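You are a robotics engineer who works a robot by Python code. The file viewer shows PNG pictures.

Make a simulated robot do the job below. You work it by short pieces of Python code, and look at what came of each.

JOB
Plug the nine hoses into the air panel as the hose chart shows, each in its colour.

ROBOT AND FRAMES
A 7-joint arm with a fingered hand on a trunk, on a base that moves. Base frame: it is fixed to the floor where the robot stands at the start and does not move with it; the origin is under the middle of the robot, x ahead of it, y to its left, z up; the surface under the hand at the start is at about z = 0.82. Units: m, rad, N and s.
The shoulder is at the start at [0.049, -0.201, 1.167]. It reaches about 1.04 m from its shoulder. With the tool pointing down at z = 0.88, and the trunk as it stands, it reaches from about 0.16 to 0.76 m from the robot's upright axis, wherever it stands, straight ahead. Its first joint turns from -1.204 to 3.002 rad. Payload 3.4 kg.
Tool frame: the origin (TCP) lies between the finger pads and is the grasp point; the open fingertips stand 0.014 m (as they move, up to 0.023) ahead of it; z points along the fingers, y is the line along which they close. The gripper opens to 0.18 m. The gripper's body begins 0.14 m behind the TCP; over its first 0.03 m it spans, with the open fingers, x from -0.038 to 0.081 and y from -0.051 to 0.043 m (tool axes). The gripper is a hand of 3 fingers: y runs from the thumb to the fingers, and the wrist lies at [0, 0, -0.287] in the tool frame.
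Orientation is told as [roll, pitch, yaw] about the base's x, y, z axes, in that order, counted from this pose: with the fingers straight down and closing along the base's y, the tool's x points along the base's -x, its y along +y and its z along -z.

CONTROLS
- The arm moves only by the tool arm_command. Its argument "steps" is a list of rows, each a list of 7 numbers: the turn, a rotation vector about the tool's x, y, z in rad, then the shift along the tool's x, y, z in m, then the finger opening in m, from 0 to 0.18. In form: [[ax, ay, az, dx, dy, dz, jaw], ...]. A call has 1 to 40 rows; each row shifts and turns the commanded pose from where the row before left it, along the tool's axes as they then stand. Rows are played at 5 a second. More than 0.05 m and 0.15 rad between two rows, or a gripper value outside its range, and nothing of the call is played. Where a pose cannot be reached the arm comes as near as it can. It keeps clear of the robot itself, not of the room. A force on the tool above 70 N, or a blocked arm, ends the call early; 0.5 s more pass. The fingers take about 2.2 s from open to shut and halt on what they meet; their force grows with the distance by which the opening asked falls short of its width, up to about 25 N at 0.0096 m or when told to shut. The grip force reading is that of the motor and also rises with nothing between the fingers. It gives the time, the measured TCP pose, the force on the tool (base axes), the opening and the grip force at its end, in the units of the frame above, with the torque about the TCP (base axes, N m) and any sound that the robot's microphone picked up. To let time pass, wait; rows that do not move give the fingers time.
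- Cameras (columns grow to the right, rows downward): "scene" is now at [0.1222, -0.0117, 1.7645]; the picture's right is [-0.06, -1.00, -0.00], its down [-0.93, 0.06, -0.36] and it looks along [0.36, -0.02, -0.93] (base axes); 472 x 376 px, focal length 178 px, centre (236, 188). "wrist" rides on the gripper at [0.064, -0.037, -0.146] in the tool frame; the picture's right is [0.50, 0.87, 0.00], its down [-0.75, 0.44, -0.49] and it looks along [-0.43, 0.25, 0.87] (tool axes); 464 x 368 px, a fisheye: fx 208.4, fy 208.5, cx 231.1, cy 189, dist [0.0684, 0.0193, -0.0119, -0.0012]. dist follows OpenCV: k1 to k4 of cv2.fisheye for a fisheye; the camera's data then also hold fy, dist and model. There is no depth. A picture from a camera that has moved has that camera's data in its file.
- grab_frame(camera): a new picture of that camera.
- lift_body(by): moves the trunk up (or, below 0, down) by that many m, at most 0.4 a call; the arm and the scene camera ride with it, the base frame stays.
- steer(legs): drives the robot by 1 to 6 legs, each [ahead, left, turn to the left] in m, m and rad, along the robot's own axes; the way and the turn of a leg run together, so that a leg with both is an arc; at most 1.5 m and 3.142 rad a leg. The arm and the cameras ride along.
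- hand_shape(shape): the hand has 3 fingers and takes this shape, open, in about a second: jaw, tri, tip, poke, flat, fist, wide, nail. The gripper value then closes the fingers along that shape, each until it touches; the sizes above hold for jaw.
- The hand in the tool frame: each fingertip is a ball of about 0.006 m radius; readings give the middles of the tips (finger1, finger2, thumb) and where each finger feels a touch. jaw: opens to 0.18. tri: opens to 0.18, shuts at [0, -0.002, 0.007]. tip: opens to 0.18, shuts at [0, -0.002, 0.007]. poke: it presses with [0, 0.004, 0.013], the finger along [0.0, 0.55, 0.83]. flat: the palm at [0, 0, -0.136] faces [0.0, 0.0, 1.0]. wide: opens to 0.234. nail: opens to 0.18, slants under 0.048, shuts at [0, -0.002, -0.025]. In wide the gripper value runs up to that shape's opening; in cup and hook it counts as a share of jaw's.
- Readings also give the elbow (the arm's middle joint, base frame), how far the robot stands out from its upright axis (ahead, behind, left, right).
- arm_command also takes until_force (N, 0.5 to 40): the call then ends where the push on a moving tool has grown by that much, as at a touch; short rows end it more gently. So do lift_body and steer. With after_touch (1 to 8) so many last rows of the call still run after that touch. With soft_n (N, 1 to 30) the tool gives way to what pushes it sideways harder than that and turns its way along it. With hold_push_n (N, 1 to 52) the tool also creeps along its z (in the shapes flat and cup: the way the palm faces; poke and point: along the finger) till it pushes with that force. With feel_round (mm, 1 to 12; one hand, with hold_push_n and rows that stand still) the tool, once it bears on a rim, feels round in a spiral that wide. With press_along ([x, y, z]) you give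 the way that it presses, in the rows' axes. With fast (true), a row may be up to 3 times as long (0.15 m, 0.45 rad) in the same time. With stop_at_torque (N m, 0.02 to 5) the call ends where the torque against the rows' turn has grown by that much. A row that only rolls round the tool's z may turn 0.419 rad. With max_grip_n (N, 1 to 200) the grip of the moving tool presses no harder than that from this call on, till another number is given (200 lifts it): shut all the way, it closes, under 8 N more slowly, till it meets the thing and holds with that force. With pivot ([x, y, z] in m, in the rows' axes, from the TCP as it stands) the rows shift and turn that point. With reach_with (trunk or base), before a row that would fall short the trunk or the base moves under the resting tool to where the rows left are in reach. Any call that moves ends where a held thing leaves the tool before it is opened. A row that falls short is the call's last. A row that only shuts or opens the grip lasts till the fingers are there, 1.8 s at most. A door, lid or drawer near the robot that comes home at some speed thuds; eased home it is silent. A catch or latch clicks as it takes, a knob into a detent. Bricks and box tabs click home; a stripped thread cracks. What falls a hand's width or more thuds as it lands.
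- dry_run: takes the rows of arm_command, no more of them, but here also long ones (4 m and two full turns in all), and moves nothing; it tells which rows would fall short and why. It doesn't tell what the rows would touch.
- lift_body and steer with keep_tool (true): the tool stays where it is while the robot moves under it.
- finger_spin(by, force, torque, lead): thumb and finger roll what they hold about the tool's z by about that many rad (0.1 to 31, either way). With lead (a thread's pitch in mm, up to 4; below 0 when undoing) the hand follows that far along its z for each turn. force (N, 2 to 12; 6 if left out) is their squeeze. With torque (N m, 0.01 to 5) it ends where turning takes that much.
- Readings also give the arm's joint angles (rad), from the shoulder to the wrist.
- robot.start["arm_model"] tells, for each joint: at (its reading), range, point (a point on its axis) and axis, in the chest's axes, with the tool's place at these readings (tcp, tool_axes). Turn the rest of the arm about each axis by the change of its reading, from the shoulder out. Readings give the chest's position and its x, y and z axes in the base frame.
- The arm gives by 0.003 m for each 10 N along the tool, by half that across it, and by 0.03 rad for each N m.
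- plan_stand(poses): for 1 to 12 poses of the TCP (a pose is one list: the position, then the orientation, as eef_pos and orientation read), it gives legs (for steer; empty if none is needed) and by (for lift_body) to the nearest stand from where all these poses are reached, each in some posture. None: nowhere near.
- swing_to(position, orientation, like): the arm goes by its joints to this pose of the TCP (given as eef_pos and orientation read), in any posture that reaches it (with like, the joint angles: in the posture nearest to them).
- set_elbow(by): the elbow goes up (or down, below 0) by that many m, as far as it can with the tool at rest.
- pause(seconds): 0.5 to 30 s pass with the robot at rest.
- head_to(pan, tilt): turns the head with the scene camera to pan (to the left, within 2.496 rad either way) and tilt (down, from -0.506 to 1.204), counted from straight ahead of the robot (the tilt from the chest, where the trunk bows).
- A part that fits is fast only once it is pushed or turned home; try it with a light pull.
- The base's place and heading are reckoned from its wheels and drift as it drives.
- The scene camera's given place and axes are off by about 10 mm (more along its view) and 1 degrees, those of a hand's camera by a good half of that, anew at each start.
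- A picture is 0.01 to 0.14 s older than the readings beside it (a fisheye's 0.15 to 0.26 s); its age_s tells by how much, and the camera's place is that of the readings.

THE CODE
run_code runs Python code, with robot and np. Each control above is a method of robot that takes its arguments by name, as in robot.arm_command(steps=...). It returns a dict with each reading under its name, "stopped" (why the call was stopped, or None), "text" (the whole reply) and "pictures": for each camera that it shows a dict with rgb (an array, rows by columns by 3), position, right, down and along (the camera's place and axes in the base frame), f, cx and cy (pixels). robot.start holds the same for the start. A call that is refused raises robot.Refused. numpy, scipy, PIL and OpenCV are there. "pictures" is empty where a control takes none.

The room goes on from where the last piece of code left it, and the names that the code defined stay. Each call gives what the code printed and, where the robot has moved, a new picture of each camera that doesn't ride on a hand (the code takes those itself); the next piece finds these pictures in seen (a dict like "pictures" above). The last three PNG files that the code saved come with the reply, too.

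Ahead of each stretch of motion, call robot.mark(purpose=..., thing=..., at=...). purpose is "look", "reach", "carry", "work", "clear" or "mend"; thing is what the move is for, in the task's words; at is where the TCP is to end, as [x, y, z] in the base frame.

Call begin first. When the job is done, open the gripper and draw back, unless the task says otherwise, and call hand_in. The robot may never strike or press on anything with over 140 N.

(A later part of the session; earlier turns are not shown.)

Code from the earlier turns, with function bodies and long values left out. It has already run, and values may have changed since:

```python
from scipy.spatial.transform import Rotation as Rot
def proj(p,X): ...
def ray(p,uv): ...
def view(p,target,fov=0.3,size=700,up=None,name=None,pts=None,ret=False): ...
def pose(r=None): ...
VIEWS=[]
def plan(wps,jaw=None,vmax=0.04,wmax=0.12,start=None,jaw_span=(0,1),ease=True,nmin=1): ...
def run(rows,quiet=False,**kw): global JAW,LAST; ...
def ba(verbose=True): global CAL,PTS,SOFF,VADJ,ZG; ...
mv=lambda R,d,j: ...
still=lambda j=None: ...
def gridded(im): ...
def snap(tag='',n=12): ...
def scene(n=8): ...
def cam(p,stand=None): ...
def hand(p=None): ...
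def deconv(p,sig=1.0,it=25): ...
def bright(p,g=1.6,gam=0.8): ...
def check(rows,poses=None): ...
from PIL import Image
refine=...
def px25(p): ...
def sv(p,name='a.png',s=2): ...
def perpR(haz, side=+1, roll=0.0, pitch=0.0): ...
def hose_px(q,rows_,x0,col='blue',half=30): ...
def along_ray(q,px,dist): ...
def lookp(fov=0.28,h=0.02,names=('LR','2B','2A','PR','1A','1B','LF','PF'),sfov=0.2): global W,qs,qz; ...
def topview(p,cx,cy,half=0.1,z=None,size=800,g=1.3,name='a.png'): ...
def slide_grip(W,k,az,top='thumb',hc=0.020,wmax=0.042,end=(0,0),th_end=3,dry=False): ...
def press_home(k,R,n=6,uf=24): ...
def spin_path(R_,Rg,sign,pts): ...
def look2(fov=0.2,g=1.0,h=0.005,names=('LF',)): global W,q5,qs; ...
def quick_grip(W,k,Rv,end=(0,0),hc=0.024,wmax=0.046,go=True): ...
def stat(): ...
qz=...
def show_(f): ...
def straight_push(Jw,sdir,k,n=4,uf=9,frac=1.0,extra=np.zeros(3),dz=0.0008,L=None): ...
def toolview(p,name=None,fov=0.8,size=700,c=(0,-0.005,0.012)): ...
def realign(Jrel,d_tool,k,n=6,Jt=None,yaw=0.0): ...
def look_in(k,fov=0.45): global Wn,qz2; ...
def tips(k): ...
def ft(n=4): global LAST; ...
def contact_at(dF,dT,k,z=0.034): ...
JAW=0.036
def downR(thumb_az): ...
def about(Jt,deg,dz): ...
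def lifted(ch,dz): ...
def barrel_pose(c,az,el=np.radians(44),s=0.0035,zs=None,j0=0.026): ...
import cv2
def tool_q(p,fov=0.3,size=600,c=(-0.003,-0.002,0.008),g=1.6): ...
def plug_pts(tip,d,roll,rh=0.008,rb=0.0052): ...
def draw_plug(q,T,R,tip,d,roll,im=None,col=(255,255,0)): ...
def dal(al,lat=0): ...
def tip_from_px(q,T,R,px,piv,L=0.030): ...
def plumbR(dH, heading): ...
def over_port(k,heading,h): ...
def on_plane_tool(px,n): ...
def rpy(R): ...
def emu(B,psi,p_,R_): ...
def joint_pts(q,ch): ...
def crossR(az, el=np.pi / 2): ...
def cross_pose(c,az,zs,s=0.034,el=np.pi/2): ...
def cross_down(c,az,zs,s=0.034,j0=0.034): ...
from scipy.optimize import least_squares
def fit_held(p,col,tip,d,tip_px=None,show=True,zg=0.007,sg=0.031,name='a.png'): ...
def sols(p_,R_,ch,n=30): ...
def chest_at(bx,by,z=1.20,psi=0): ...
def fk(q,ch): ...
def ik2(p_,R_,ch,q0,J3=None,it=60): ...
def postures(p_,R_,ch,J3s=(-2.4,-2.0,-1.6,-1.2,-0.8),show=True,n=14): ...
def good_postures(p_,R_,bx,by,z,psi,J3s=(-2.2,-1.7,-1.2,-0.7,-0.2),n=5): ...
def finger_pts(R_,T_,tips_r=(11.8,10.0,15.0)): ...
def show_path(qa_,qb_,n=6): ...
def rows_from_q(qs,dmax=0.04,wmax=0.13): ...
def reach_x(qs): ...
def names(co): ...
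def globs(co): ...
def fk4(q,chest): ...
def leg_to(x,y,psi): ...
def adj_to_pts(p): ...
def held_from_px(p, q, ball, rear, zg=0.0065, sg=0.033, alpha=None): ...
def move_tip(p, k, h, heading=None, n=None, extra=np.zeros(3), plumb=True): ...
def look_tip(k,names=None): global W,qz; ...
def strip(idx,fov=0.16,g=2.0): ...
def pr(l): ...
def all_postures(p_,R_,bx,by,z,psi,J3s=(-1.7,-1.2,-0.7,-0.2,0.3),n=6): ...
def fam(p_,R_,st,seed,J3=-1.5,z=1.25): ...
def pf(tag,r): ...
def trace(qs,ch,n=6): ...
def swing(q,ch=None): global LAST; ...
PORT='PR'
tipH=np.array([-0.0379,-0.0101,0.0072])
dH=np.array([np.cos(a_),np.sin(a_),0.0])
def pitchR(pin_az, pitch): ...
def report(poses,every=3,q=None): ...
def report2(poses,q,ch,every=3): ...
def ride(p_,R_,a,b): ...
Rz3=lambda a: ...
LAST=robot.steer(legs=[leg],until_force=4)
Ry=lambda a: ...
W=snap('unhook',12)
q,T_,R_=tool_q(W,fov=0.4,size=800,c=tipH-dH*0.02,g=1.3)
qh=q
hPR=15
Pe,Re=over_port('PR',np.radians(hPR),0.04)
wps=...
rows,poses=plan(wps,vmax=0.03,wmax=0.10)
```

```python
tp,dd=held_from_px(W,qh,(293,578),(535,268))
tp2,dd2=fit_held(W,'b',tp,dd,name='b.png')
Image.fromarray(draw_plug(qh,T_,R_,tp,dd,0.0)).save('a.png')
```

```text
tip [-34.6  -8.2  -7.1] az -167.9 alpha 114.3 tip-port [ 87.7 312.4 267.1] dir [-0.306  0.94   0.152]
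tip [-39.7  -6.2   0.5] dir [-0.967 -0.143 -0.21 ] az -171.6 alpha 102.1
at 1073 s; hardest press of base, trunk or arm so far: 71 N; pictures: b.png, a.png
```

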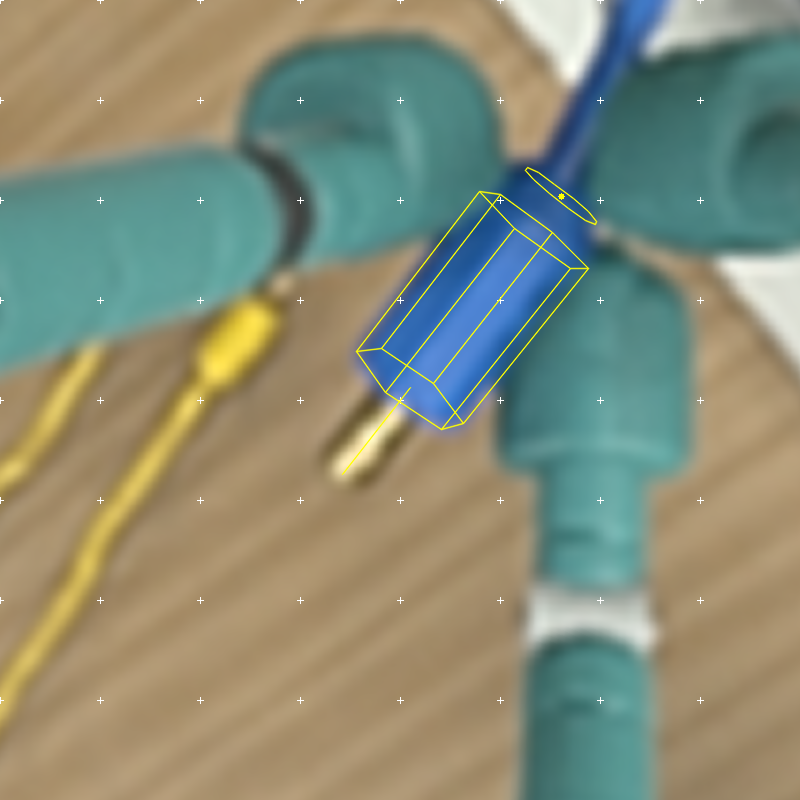

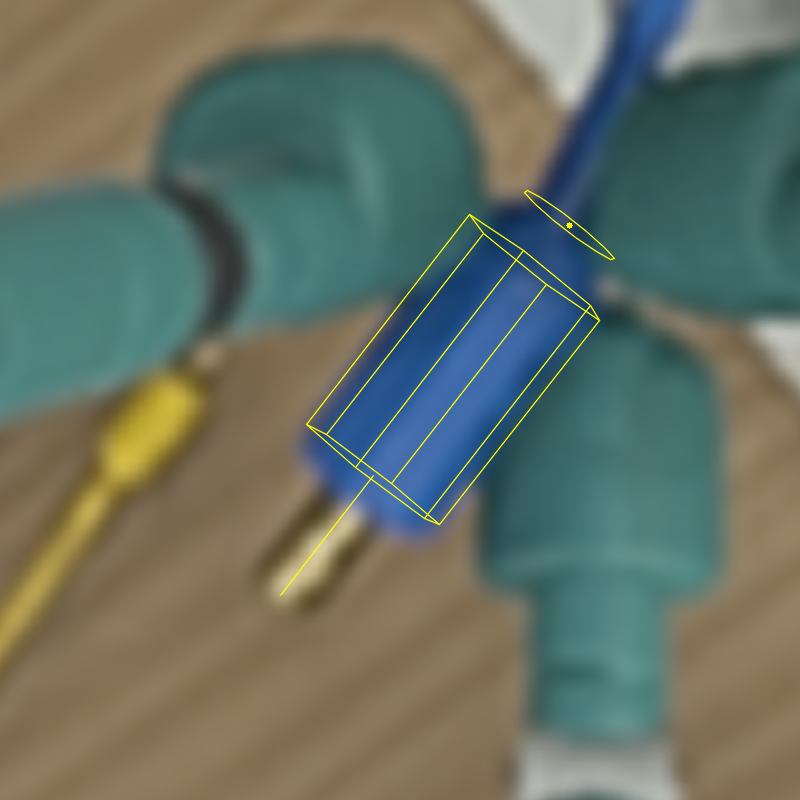

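```python
tipH,dH=tp2,dd2
def Rrel(pin_az,pitch):  # as pitchR but pitch counts the tool's lean from straight down
    return pitchR(pin_az,pitch-12)
T,R=pose(); print('pin az',np.degrees(np.arctan2(*(R@dH)[1::-1])))
hPR=10
Pe,Re=over_port('PR',np.radians(hPR),0.04)
for sched in ([(100,0),(100,10),(112,25),(145,50),(178,78)],[(100,0),(105,15),(120,32),(150,55),(178,78)]):
    pos=[[0.44,0.22,1.18],[0.32,0.13,1.15],[0.28,-0.02,1.11],[0.30,-0.12,1.05],[0.36,-0.10,0.99]]
    wps=[(p_,(Ry(-15) if i==0 else np.eye(3))@pitchR(a,b)) for i,(p_,(a,b)) in enumerate(zip(pos,sched))]+[(Pe,Re)]
    rows,poses=plan(wps,vmax=0.03,wmax=0.10); report(poses,4); check(rows)
```

```text
pin az 105.62614946347998
0 tcp [0.54, 0.25, 1.16] q [1.85, 0.33, -1.57, 1.47, 1.28, -1.57, -2.45] e0.000 el [0.16, 0.02, 1.33] fe [0.32, 0.34, 1.35] w [0.43, 0.28, 1.36]
4 tcp [0.43, 0.22, 1.18] q [2.04, 0.41, -1.66, 1.63, 1.62, -1.71, -2.31] e0.000 el [0.13, -0.01, 1.39] fe [0.26, 0.32, 1.41] w [0.37, 0.27, 1.4]
8 tcp [0.34, 0.15, 1.16] q [2.17, 0.53, -1.81, 1.87, 1.82, -1.78, -2.27] e0.000 el [0.09, -0.05, 1.42] fe [0.2, 0.29, 1.4] w [0.31, 0.23, 1.37]
12 tcp [0.29, 0.05, 1.13] q [2.25, 0.74, -1.97, 2.15, 1.68, -1.8, -2.36] e0.000 el [0.04, -0.12, 1.41] fe [0.15, 0.21, 1.34] w [0.26, 0.16, 1.33]
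16 tcp [0.28, -0.05, 1.1] q [2.21, 1.01, -2.13, 2.41, 1.19, -1.81, -2.56] e0.000 el [-0.02, -0.19, 1.36] fe [0.09, 0.13, 1.25] w [0.2, 0.08, 1.27]
20 tcp [0.29, -0.11, 1.06] q [1.89, 1.35, -2.14, 2.51, 0.42, -1.66, -2.93] e0.000 el [-0.11, -0.24, 1.26] fe [0.05, 0.06, 1.14] w [0.15, 0.02, 1.19]
24 tcp [0.31, -0.12, 1.03] q [1.4, 1.55, -1.99, 2.4, -0.27, -1.22, -2.93] e0.000 el [-0.18, -0.25, 1.22] fe [0.02, -0.03, 1.03] w [0.11, -0.03, 1.11]
28 tcp [0.35, -0.11, 1.0] q [1.05, 1.53, -1.8, 2.04, -0.99, -0.9, -2.43] e0.000 el [-0.18, -0.25, 1.21] fe [0.05, -0.15, 0.95] w [0.12, -0.08, 1.02]
32 tcp [0.42, -0.05, 0.97] q [0.9, 1.25, -1.63, 1.61, -1.5, -0.91, -1.99] e0.000 el [-0.1, -0.23, 1.14] fe [0.16, -0.19, 0.89] w [0.19, -0.08, 0.93]
34 tcp [0.44, -0.03, 0.96] q [0.87, 1.16, -1.57, 1.5, -1.6, -0.92, -1.92] e0.000 el [-0.08, -0.21, 1.12] fe [0.19, -0.18, 0.88] w [0.22, -0.07, 0.91]
35 every row is in reach
0 tcp [0.54, 0.25, 1.15] q [1.85, 0.33, -1.57, 1.47, 1.28, -1.57, -2.45] e0.000 el [0.16, 0.02, 1.33] fe [0.32, 0.34, 1.35] w [0.43, 0.28, 1.36]
4 tcp [0.44, 0.22, 1.18] q [2.04, 0.4, -1.66, 1.63, 1.62, -1.71, -2.32] e0.000 el [0.13, -0.01, 1.39] fe [0.26, 0.32, 1.41] w [0.37, 0.27, 1.4]
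8 tcp [0.34, 0.16, 1.16] q [2.19, 0.5, -1.83, 1.89, 1.78, -1.78, -2.3] e0.000 el [0.09, -0.04, 1.43] fe [0.19, 0.3, 1.39] w [0.3, 0.25, 1.37]
12 tcp [0.29, 0.06, 1.13] q [2.28, 0.7, -2.01, 2.22, 1.61, -1.79, -2.37] e0.000 el [0.04, -0.1, 1.42] fe [0.13, 0.23, 1.33] w [0.24, 0.18, 1.32]
16 tcp [0.28, -0.04, 1.1] q [2.22, 1.01, -2.2, 2.49, 1.05, -1.82, -2.57] e0.000 el [-0.02, -0.19, 1.36] fe [0.06, 0.13, 1.23] w [0.18, 0.1, 1.26]
20 tcp [0.29, -0.11, 1.06] q [1.8, 1.42, -2.15, 2.51, 0.2, -1.58, -2.98] e0.014 el [-0.13, -0.25, 1.24] fe [0.04, 0.04, 1.11] w [0.13, 0.01, 1.17]
24 tcp [0.32, -0.12, 1.03] q [1.28, 1.58, -1.94, 2.33, -0.48, -1.1, -2.84] e0.000 el [-0.2, -0.25, 1.22] fe [0.01, -0.06, 1.0] w [0.1, -0.04, 1.09]
28 tcp [0.36, -0.1, 0.99] q [0.99, 1.49, -1.75, 1.92, -1.18, -0.88, -2.27] e0.000 el [-0.17, -0.25, 1.2] fe [0.07, -0.18, 0.93] w [0.13, -0.09, 0.99]
32 tcp [0.43, -0.04, 0.96] q [0.89, 1.19, -1.59, 1.54, -1.57, -0.92, -1.95] e0.000 el [-0.09, -0.22, 1.13] fe [0.18, -0.19, 0.88] w [0.21, -0.07, 0.92]
33 tcp [0.44, -0.03, 0.96] q [0.87, 1.16, -1.57, 1.5, -1.6, -0.92, -1.92] e0.000 el [-0.08, -0.21, 1.12] fe [0.19, -0.18, 0.88] w [0.22, -0.07, 0.91]
34 would fall short: row 19, 20, 21, 22, 23, 24, 25, 26, 27, 28 (row 19: joint 4, 6 at its end (1 is at the shoulder); short by 0.02 m and 0.105 rad; another posture of the arm reaches the last pose; with reach_with the robot looks for a place from which the rows are in reach)
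at 1073 s; hardest press of base, trunk or arm so far: 71 N; pictures: scene
```

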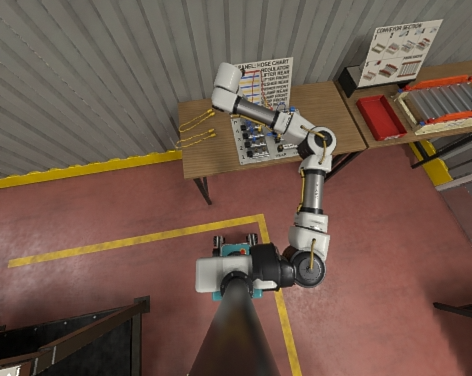

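```python
sched=[(100,0),(100,10),(112,25),(145,50),(178,78)]
wps=[(p_,(Ry(-15) if i==0 else np.eye(3))@pitchR(a,b)) for i,(p_,(a,b)) in enumerate(zip(pos,sched))]+[(Pe,Re)]
rows,poses=plan(wps,vmax=0.03,wmax=0.10)
robot.mark(purpose='carry',thing='free plug of the blue 2A hose to PUSHER REAR',at=[float(v) for v in Pe])
run(rows[:17],quiet=True,until_force=2.5); stat(); print(LAST['joint angles'])
W=snap('carry',8)
Image.fromarray(np.asarray(bright(cam(W),1.3)['rgb']).astype(np.uint8)).resize((928,736),Image.BICUBIC).save('a.png')
S=scene(12); view(cam(S),[0.45,0.05,0.95],fov=0.7,size=900,name='b.png')
```

```text
None w 0.0148 6.8 F [0.9, 0.1, 0.1] [[0.0084, 0.0063, 0.0066], [-0.0046, 0.0089, 0.0062], [-0.0001, -0.0133, 0.0071]] touch [[0.0036, 0.0057, 0.0053], [-0.0048, 0.0056, 0.0062], [0.0003, -0.0086, 0.0069]] pinch [ 0.2838 -0.0537  1.09  ] None
[2.26, 0.979, -2.175, 2.416, 1.22, -1.794, -2.531]
at 1092 s; hardest press of base, trunk or arm so far: 71 N; pictures: scene, a.png, b.png
```

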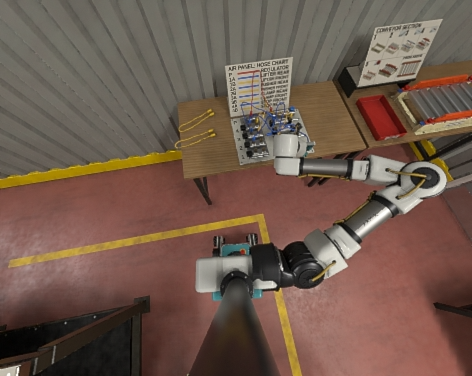

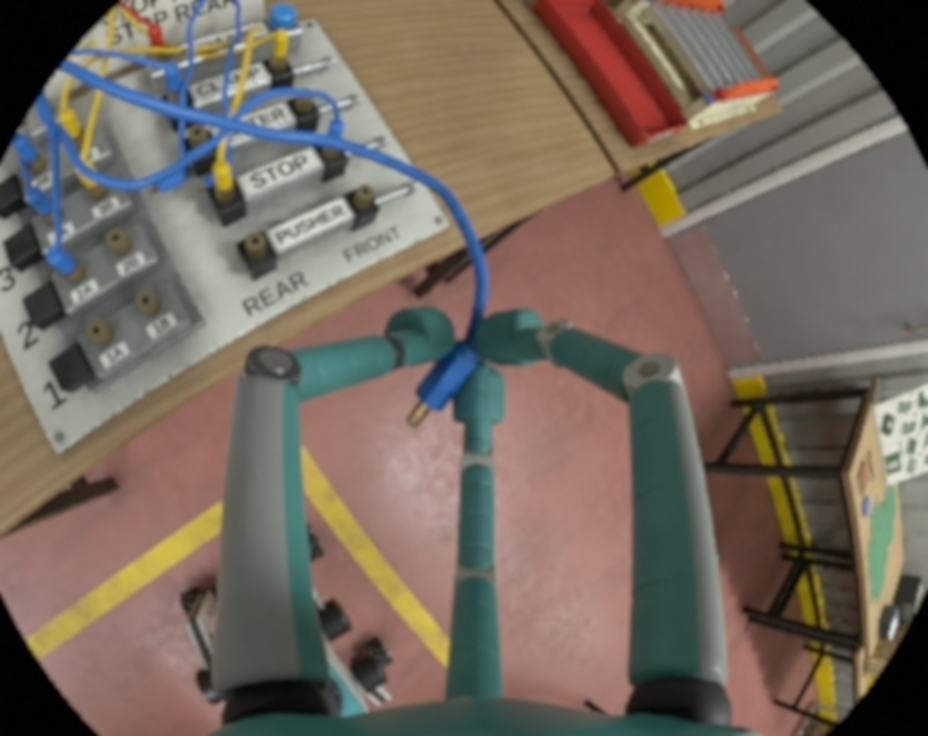

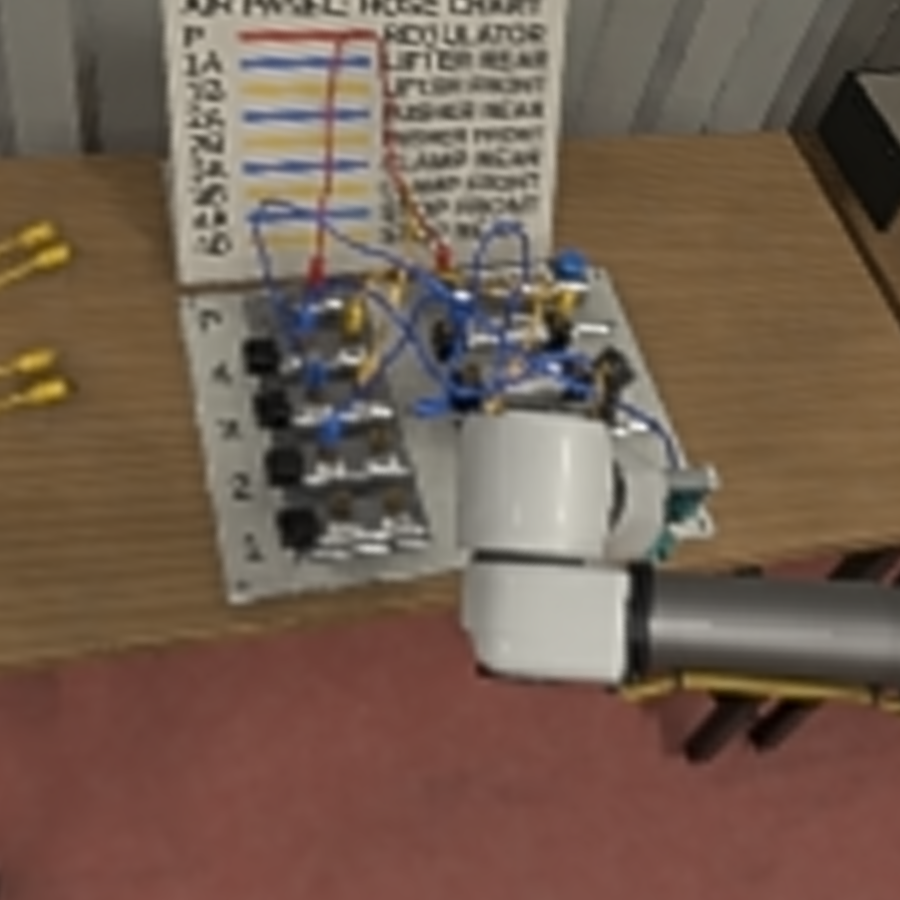

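```python
refine(W,['1A','1B','2B','PR','PF'],search=0.012); adj_to_pts(W)
Pe,Re=over_port('PR',np.radians(hPR),0.04)
rest=[(p_,pitchR(a,b)) for p_,(a,b) in list(zip(pos,sched))[3:]]
rows,poses=plan(rest+[(Pe+[-0.015,-0.005,0.005],Re)],vmax=0.025,wmax=0.09); report(poses,4)
if check(rows): run(rows+[still()]*2,quiet=True); stat(); print(LAST['joint angles'])
W=snap('over PR',16); refine(W,['1B','2B','PR','PF'],search=0.008)
Image.fromarray(np.asarray(bright(cam(W),1.3)['rgb']).astype(np.uint8)).resize((1392,1104),Image.BICUBIC).save('b.png')
tp3,dd3=fit_held(W,'b',tipH,dH,name='a.png')
```

```text
ports ['1A', '1B', '2B'] adj [-2.1 -2.2 -0.4 -3.1  4.  -0.6] rms px 0.11
ports shifted [3.6 3.4 0.9]
0 tcp [0.28, -0.06, 1.09] q [2.22, 1.02, -2.16, 2.42, 1.15, -1.8, -2.57] e0.000 el [-0.02, -0.19, 1.35] fe [0.09, 0.13, 1.24] w [0.2, 0.08, 1.26]
4 tcp [0.29, -0.11, 1.07] q [1.93, 1.31, -2.15, 2.51, 0.5, -1.7, -2.89] e0.000 el [-0.1, -0.24, 1.26] fe [0.05, 0.06, 1.15] w [0.15, 0.02, 1.2]
8 tcp [0.31, -0.12, 1.04] q [1.5, 1.51, -2.02, 2.45, -0.12, -1.34, -2.99] e0.000 el [-0.17, -0.25, 1.22] fe [0.02, -0.0, 1.05] w [0.12, -0.02, 1.13]
12 tcp [0.33, -0.11, 1.01] q [1.11, 1.55, -1.84, 2.18, -0.74, -0.97, -2.64] e0.000 el [-0.19, -0.25, 1.21] fe [0.03, -0.11, 0.97] w [0.11, -0.06, 1.04]
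16 tcp [0.38, -0.08, 0.98] q [0.92, 1.4, -1.67, 1.79, -1.35, -0.89, -2.13] e0.000 el [-0.15, -0.25, 1.18] fe [0.1, -0.2, 0.92] w [0.15, -0.09, 0.96]
20 tcp [0.43, -0.03, 0.97] q [0.85, 1.19, -1.54, 1.55, -1.6, -0.91, -1.95] e0.000 el [-0.09, -0.22, 1.12] fe [0.18, -0.18, 0.88] w [0.21, -0.07, 0.92]
21 every row is in reach
None w 0.0114 3.4 F [0.28, -0.22, -0.15] [[0.0068, 0.0044, 0.0061], [-0.007, 0.0092, 0.0068], [-0.0007, -0.014, 0.0084]] touch [[0.0029, 0.0046, 0.0056], [-0.0065, 0.0044, 0.0079], [-0.0007, -0.0108, 0.0082]] pinch [ 0.4359 -0.0271  0.9664] None
[1.257, 1.148, -2.107, 1.564, -1.422, -1.093, -1.957]
ports ['1B', 'PR', 'PF'] adj [-0.8 -0.4  0.2 -1.2  0.1 -0.8] rms px 0.2
tip [-42.2  -2.5   9. ] dir [-0.998 -0.006  0.063] az -179.6 alpha 86.4
at 1099 s; hardest press of base, trunk or arm so far: 71 N; pictures: scene, b.png, a.png
```

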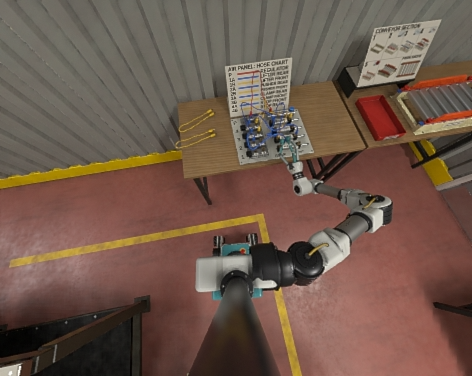

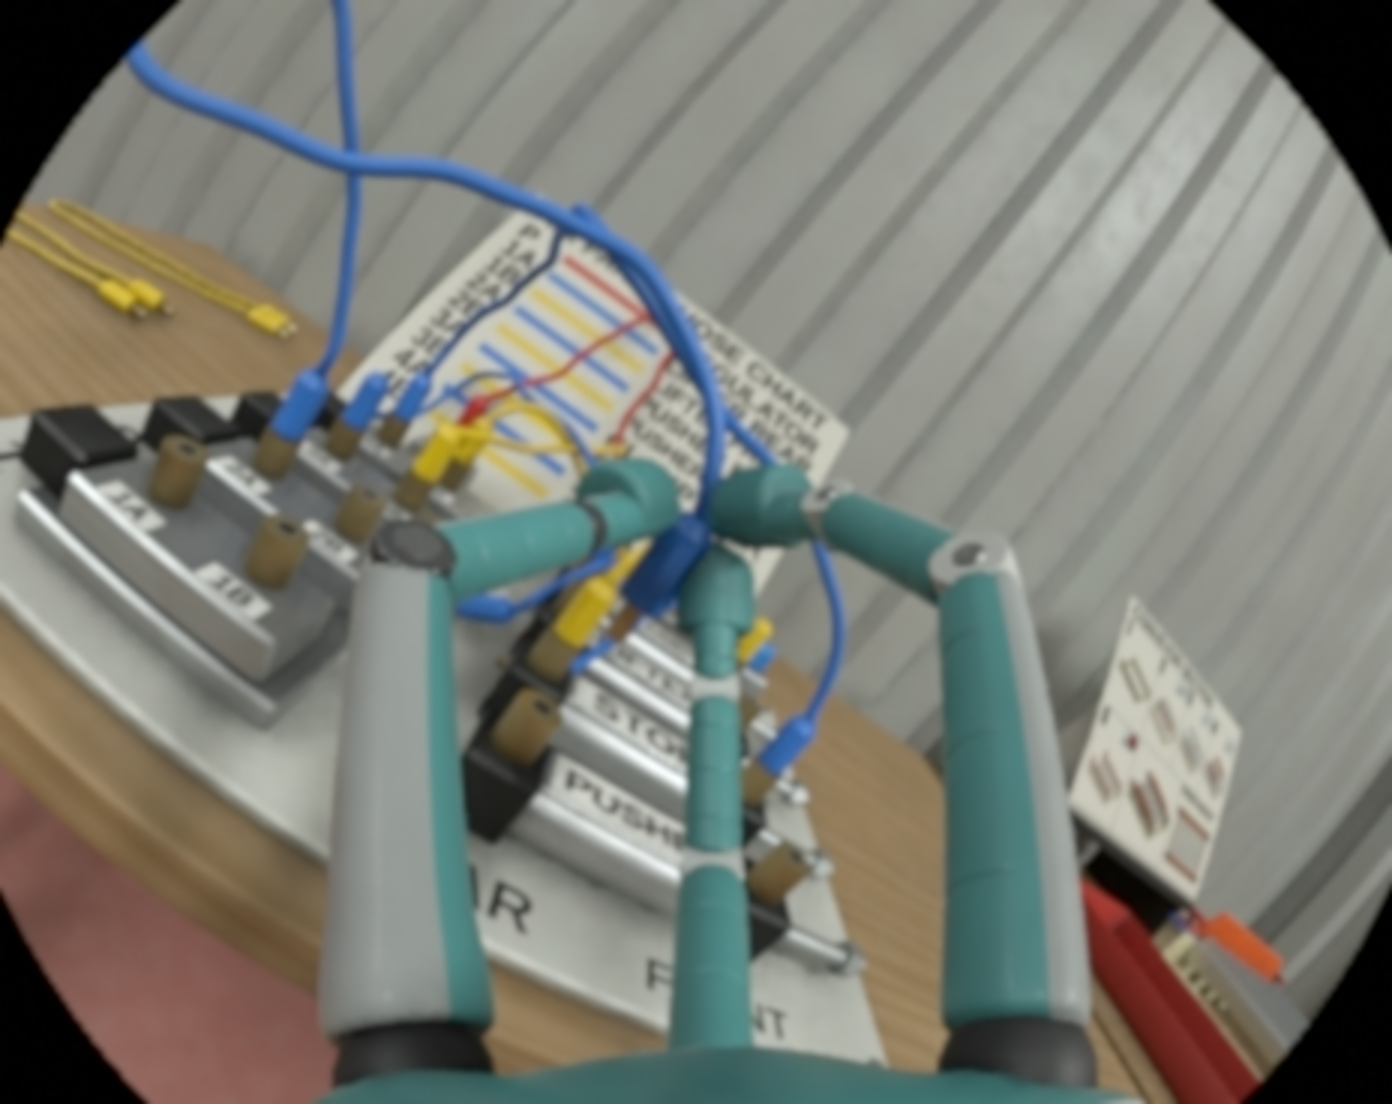

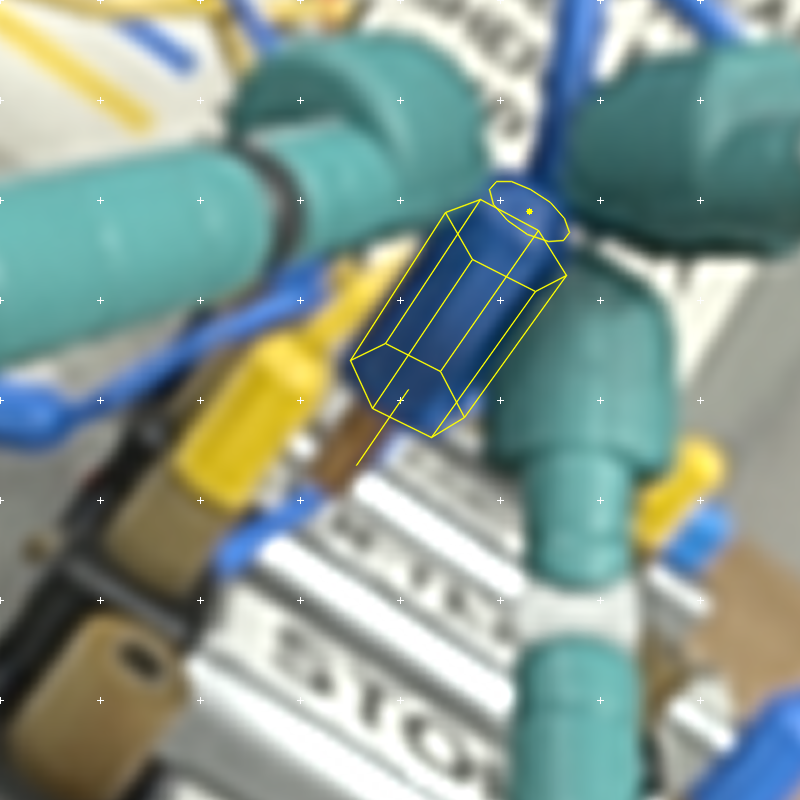

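```python
def held2(p,q,end,rear,alpha,zg=0.0072,sg=0.036):
    T,R=hand(p); C=R.T@(np.array(q['position'])-T); r1=R.T@ray(q,np.array(end,float)); r2=R.T@ray(q,np.array(rear,float))
    def f(x):
        b=C+r1*x[0]; e=C+r2*x[1]; d=(b-e)/np.linalg.norm(b-e); g=b-d*sg
        return [(g[2]-zg)/0.0008,(np.degrees(np.arccos(d[2]))-alpha)/1]
    x=least_squares(f,[0.18,0.165],x_scale=0.001).x; b=C+r1*x[0]; e=C+r2*x[1]; d=(b-e)/np.linalg.norm(b-e)
    print('tip',(b*1000).round(1),'az',np.degrees(np.arctan2(d[1],d[0])).round(1),'len',round(np.linalg.norm(b-e)*1000,1),'tip-port',((T+R@b-PTS[PORT])*1000).round(1),'dir',(R@d).round(3))
    return b,d
ims=[]
for p in (VIEWS[-3],W):
    q,T_,R_=tool_q(p,fov=0.36,size=750,c=(-0.02,-0.004,0.004),g=1.5 if p is not W else 2.0); ims.append(gridded(np.ascontiguousarray(np.asarray(q['rgb']).astype(np.uint8))))
print([v['tag'] for v in VIEWS[-3:]])
Image.fromarray(np.hstack(ims)).save('a.png')
```

```text
['unhook', 'carry', 'over PR']
at 1099 s; hardest press of base, trunk or arm so far: 71 N; pictures: a.png
```

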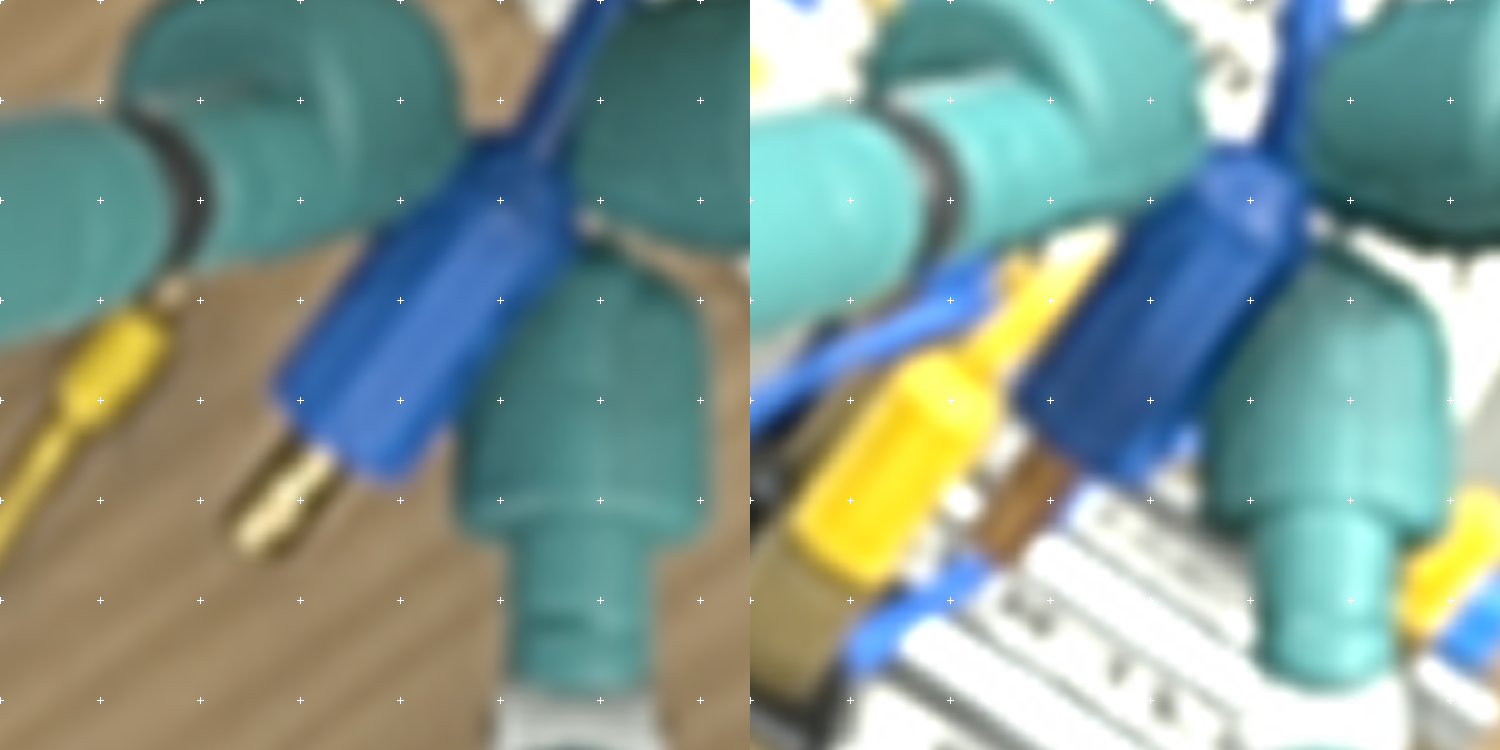

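```python
tipH,dH=held2(W,q,(245,547),(510,178),99)
rows,Tn,Rn=move_tip(W,'PR',0.005,heading=np.radians(hPR),extra=np.array([-0.001,0,0]))
for a_,f,X in finger_pts(Rn,Tn-[0,0,0.02]):
    if f in(1.0,) or abs(f-3/7)<1e-6: print(a_,round(f,2),X.round(3))
if check(rows): run(rows+[still()]*2,quiet=True,until_force=3); stat()
look_tip('PR',['PR','PF','1B'])
```

```text
tip [-41.2  -6.2   1.6] az -174.8 len 43.0 tip-port [-15.8  -3.4  43.7] dir [ 0.063 -0.044 -0.997]
30 0.43 [ 0.422 -0.045  0.933]
30 1.0 [ 0.381 -0.064  0.951]
150 0.43 [ 0.43  -0.048  0.88 ]
150 1.0 [ 0.398 -0.07   0.852]
270 0.43 [0.418 0.001 0.902]
270 1.0 [0.375 0.019 0.894]
10 every row is in reach
None w 0.0114 2.7 F [-0.54, 0.03, 0.03] [[0.0068, 0.0044, 0.0061], [-0.007, 0.0092, 0.0068], [-0.0007, -0.014, 0.0084]] touch [[0.002, 0.0045, 0.0048], [-0.0071, 0.0047, 0.0068], [-0.0002, -0.0089, 0.0078]] pinch [ 0.4543 -0.0255  0.9289] None
ports ['PR', 'PF', '1B'] adj [-2.  -0.6 -0.6 -1.2  0.8  0. ] rms px 0.26
tip-port [-1.3 -0.7  4.7] dir [ 0.002 -0.005 -1.   ] hole px [319. 613.] per mm [[2.5, -5.4], [-11.4, -7.7], [7.4, -10.2]]
at 1107 s; hardest press of base, trunk or arm so far: 71 N; pictures: scene, a.png
```

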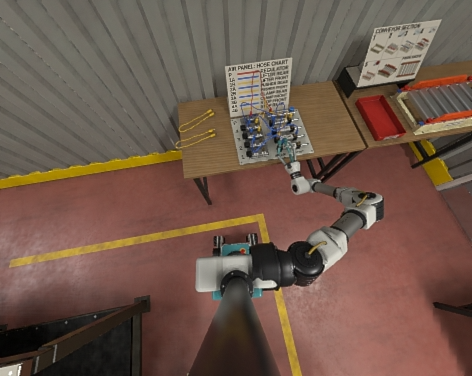

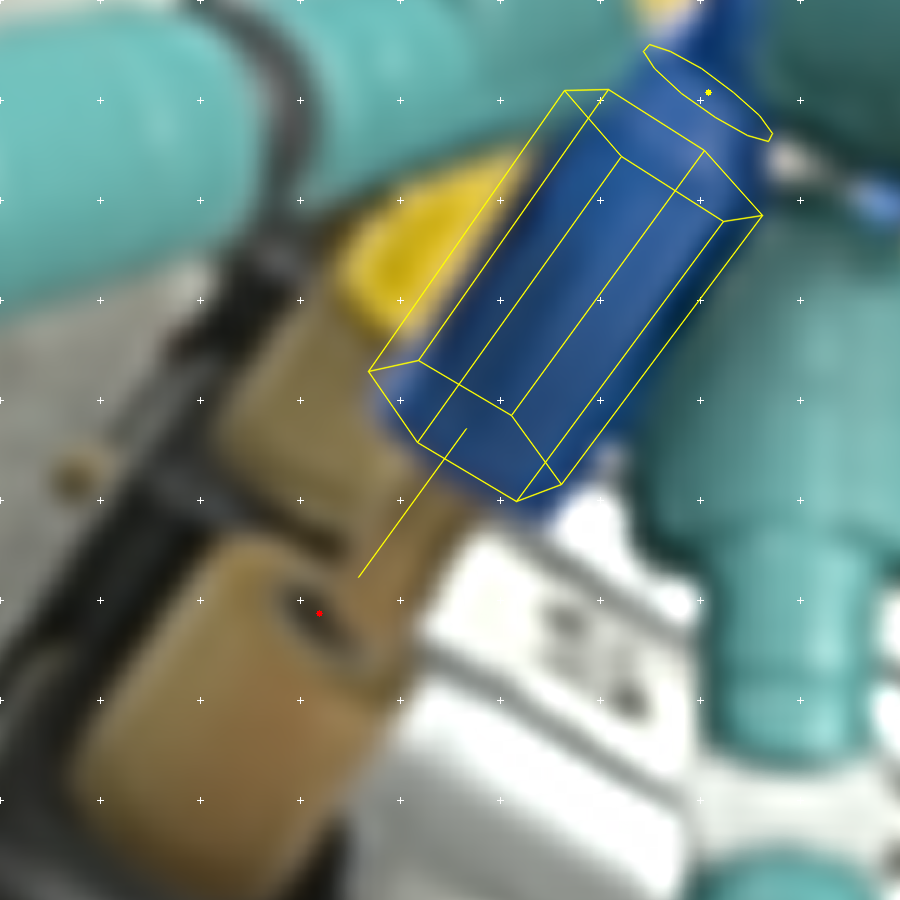

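```python
def zoom_tip(p,fov=0.2,size=800,g=1.8,k=None,name='a.png'):
    global qz
    k=k or PORT
    qz=view(bright(deconv(cam(p),1.0,15),g),np.array(PTS[k])+[0,0,0.008],fov=fov,size=size,up=[0,0,1],ret=True)
    A=np.asarray(qz['rgb']).astype(np.float32); im=np.ascontiguousarray(A.astype(np.uint8))
    L=cv2.cvtColor(im,cv2.COLOR_RGB2LAB); L[...,0]=cv2.createCLAHE(3.0,(3,3)).apply(L[...,0]); im2=cv2.cvtColor(L,cv2.COLOR_LAB2RGB)
    Th,Rh=hand(p); im=draw_plug(qz,Th,Rh,tipH,dH,0.0,im=gridded(im))
    U=np.array([proj(qz,np.array(PTS[k])+0.00325*np.array([np.cos(a),np.sin(a),0])) for a in np.linspace(0,2*np.pi,40)])
    cv2.polylines(im,[np.round(U).astype(np.int32)],False,(255,0,0),1,cv2.LINE_AA)
    Image.fromarray(np.hstack([gridded(np.ascontiguousarray(im2)),im])).save(name); h0=proj(qz,PTS[k])
    print('hole px',h0.round(),'per mm',[(proj(qz,np.array(PTS[k])+np.eye(3)[i]*0.001)-h0).round(1).tolist() for i in range(3)],'ray',np.array(qz['along']).round(2))
zoom_tip(W,fov=0.25)
```

```text
hole px [400. 519.] per mm [[-1.3, -6.9], [-16.2, 0.6], [0.0, -14.7]] ray [ 0.92 -0.08 -0.39]
at 1107 s; hardest press of base, trunk or arm so far: 71 N; pictures: a.png
```

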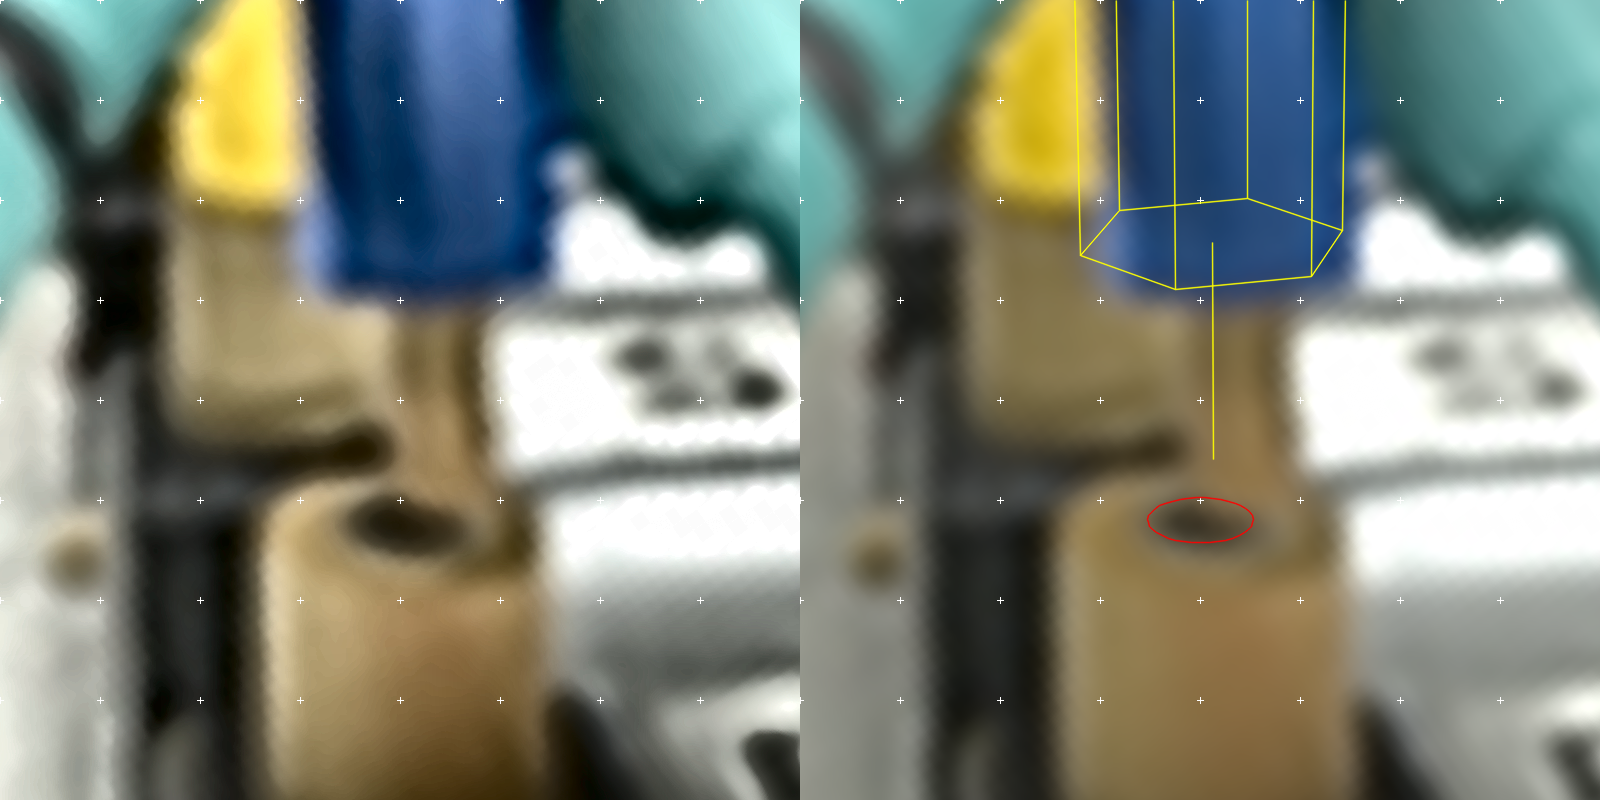

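```python
tipH,dH=held2(W,qz,(444,474),(420,0),99)
rows,Tn,Rn=move_tip(W,'PR',0.002,heading=np.radians(hPR))
rows+= [mv(Rn,[0,0,-0.0015],JAW)]*5+[still()]*2
run(rows,quiet=True,until_force=2.5); stat()
W=snap('at PR',24); refine(W,['PR','PF','1B']); Th,Rh=hand(W); print(((Th+Rh@tipH-PTS['PR'])*1000).round(1)); zoom_tip(W,fov=0.25)
```

```text
tip [-42.8  -4.3   1.6] az -177.6 len 30.0 tip-port [-0.8 -2.6  3.3] dir [ 0.01  -0.052 -0.999]
stopped in row 7: the force on the tool changed by as much as was asked; the commanded pose now lies on the row's line, as far along as the tool got w 0.0114 3.6 F [0.8, 0.3, 1.8] [[0.0069, 0.0044, 0.0064], [-0.007, 0.0092, 0.0068], [0.0005, -0.0126, 0.0079]] touch [[0.0017, 0.0039, 0.005], [-0.0077, 0.0049, 0.0058], [0.0004, -0.0092, 0.0083]] pinch [ 0.4543 -0.0241  0.9242] None
ports ['PR', 'PF'] adj [-8.4  5.1  3.1  0.5 -0.4 -0.4] rms px 0.75
[-6.6  6.4  3.1]
hole px [400. 516.] per mm [[-1.4, -6.6], [-15.7, 0.6], [0.0, -14.3]] ray [ 0.92 -0.08 -0.39]
at 1113 s; hardest press of base, trunk or arm so far: 71 N; pictures: scene, a.png
```

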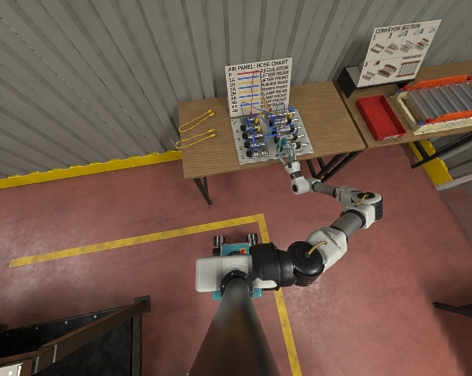

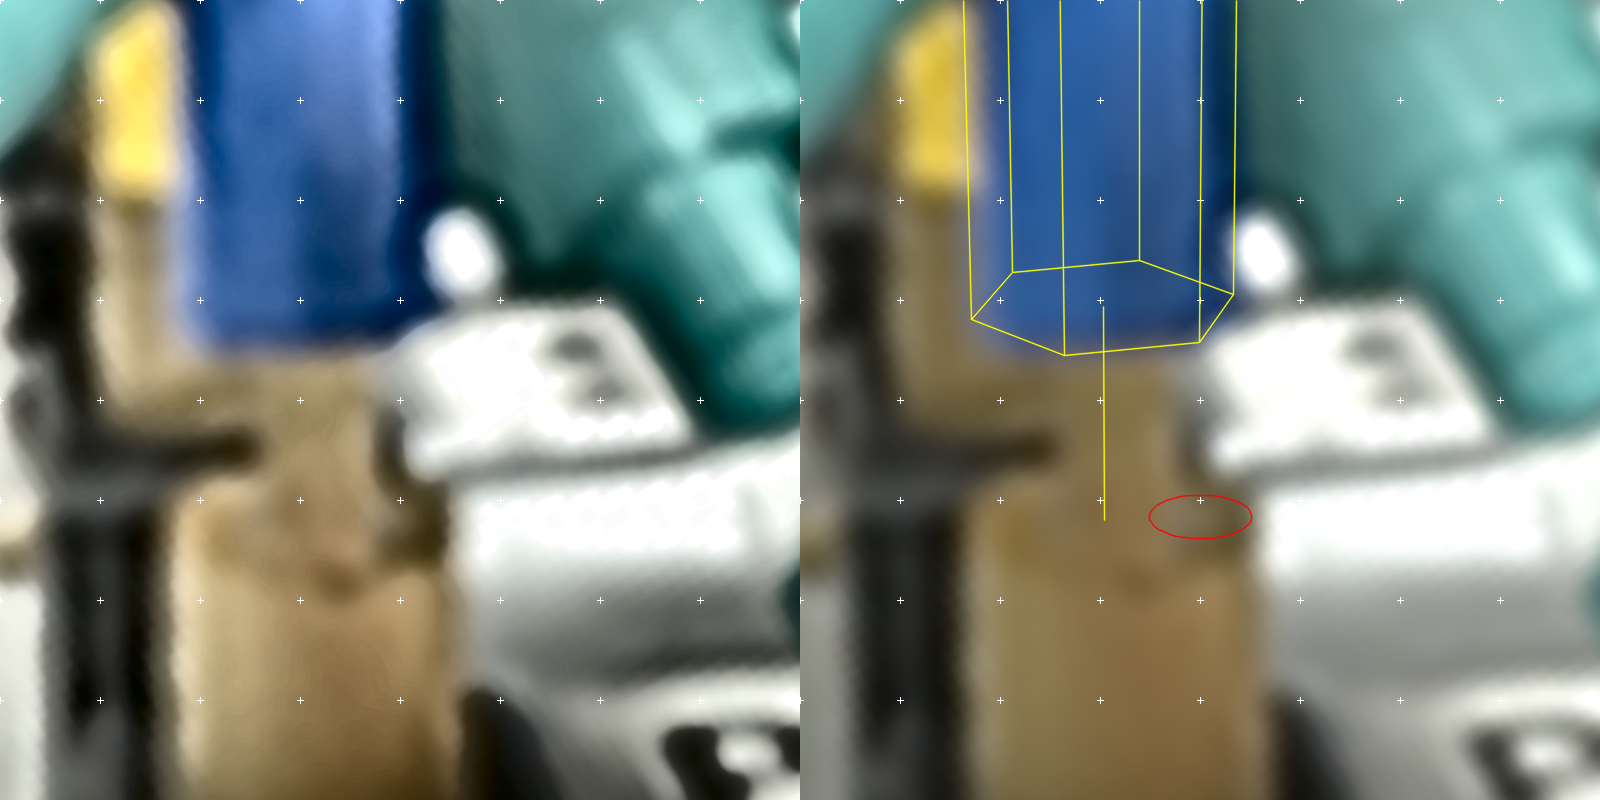

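```python
Wn=W; refine(Wn,['PF','1B']); zoom_tip(Wn,fov=0.25,name='b.png')
T,R=pose()
rows=[mv(R,[0,0,0.002],JAW),mv(R,[0.0016,0.0004,0.0005],JAW),still()]+[mv(R,[0,0,-0.0015],JAW)]*5+[still()]*2
run(rows[:3],quiet=True); run(rows[3:],quiet=True,until_force=2.5); stat()
W=snap('at PR',24); refine(W,['PF','1B']); Th,Rh=hand(W); print(((Th+Rh@tipH-PTS['PR'])*1000).round(1)); zoom_tip(W,fov=0.25)
```

```text
ports ['PF'] adj [-0.7 -0.8 -0.3 -0.   0.5 -1. ] rms px 0.08
hole px [400. 521.] per mm [[-0.9, -7.0], [-16.5, 0.4], [0.0, -15.0]] ray [ 0.92 -0.05 -0.39]
stopped in row 5: the force on the tool changed by as much as was asked; the commanded pose now lies on the row's line, as far along as the tool got w 0.0118 4.8 F [0.2, 1.1, 1.1] [[0.0069, 0.0044, 0.0064], [-0.0072, 0.0095, 0.0072], [0.0005, -0.0126, 0.0079]] touch [[0.0022, 0.0043, 0.004], [-0.0061, 0.0053, 0.0066], [-0.0006, -0.0086, 0.0086]] pinch [ 0.4562 -0.0257  0.923 ] None
ports ['PF'] adj [-0.2 -0.2 -0.2  0.1  0.3 -0.3] rms px 0.03
[ 3.4  0.6 -1.2]
hole px [400. 523.] per mm [[-1.0, -7.1], [-16.7, 0.4], [0.0, -15.1]] ray [ 0.92 -0.05 -0.39]
at 1116 s; hardest press of base, trunk or arm so far: 71 N; pictures: scene, b.png, a.png
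```

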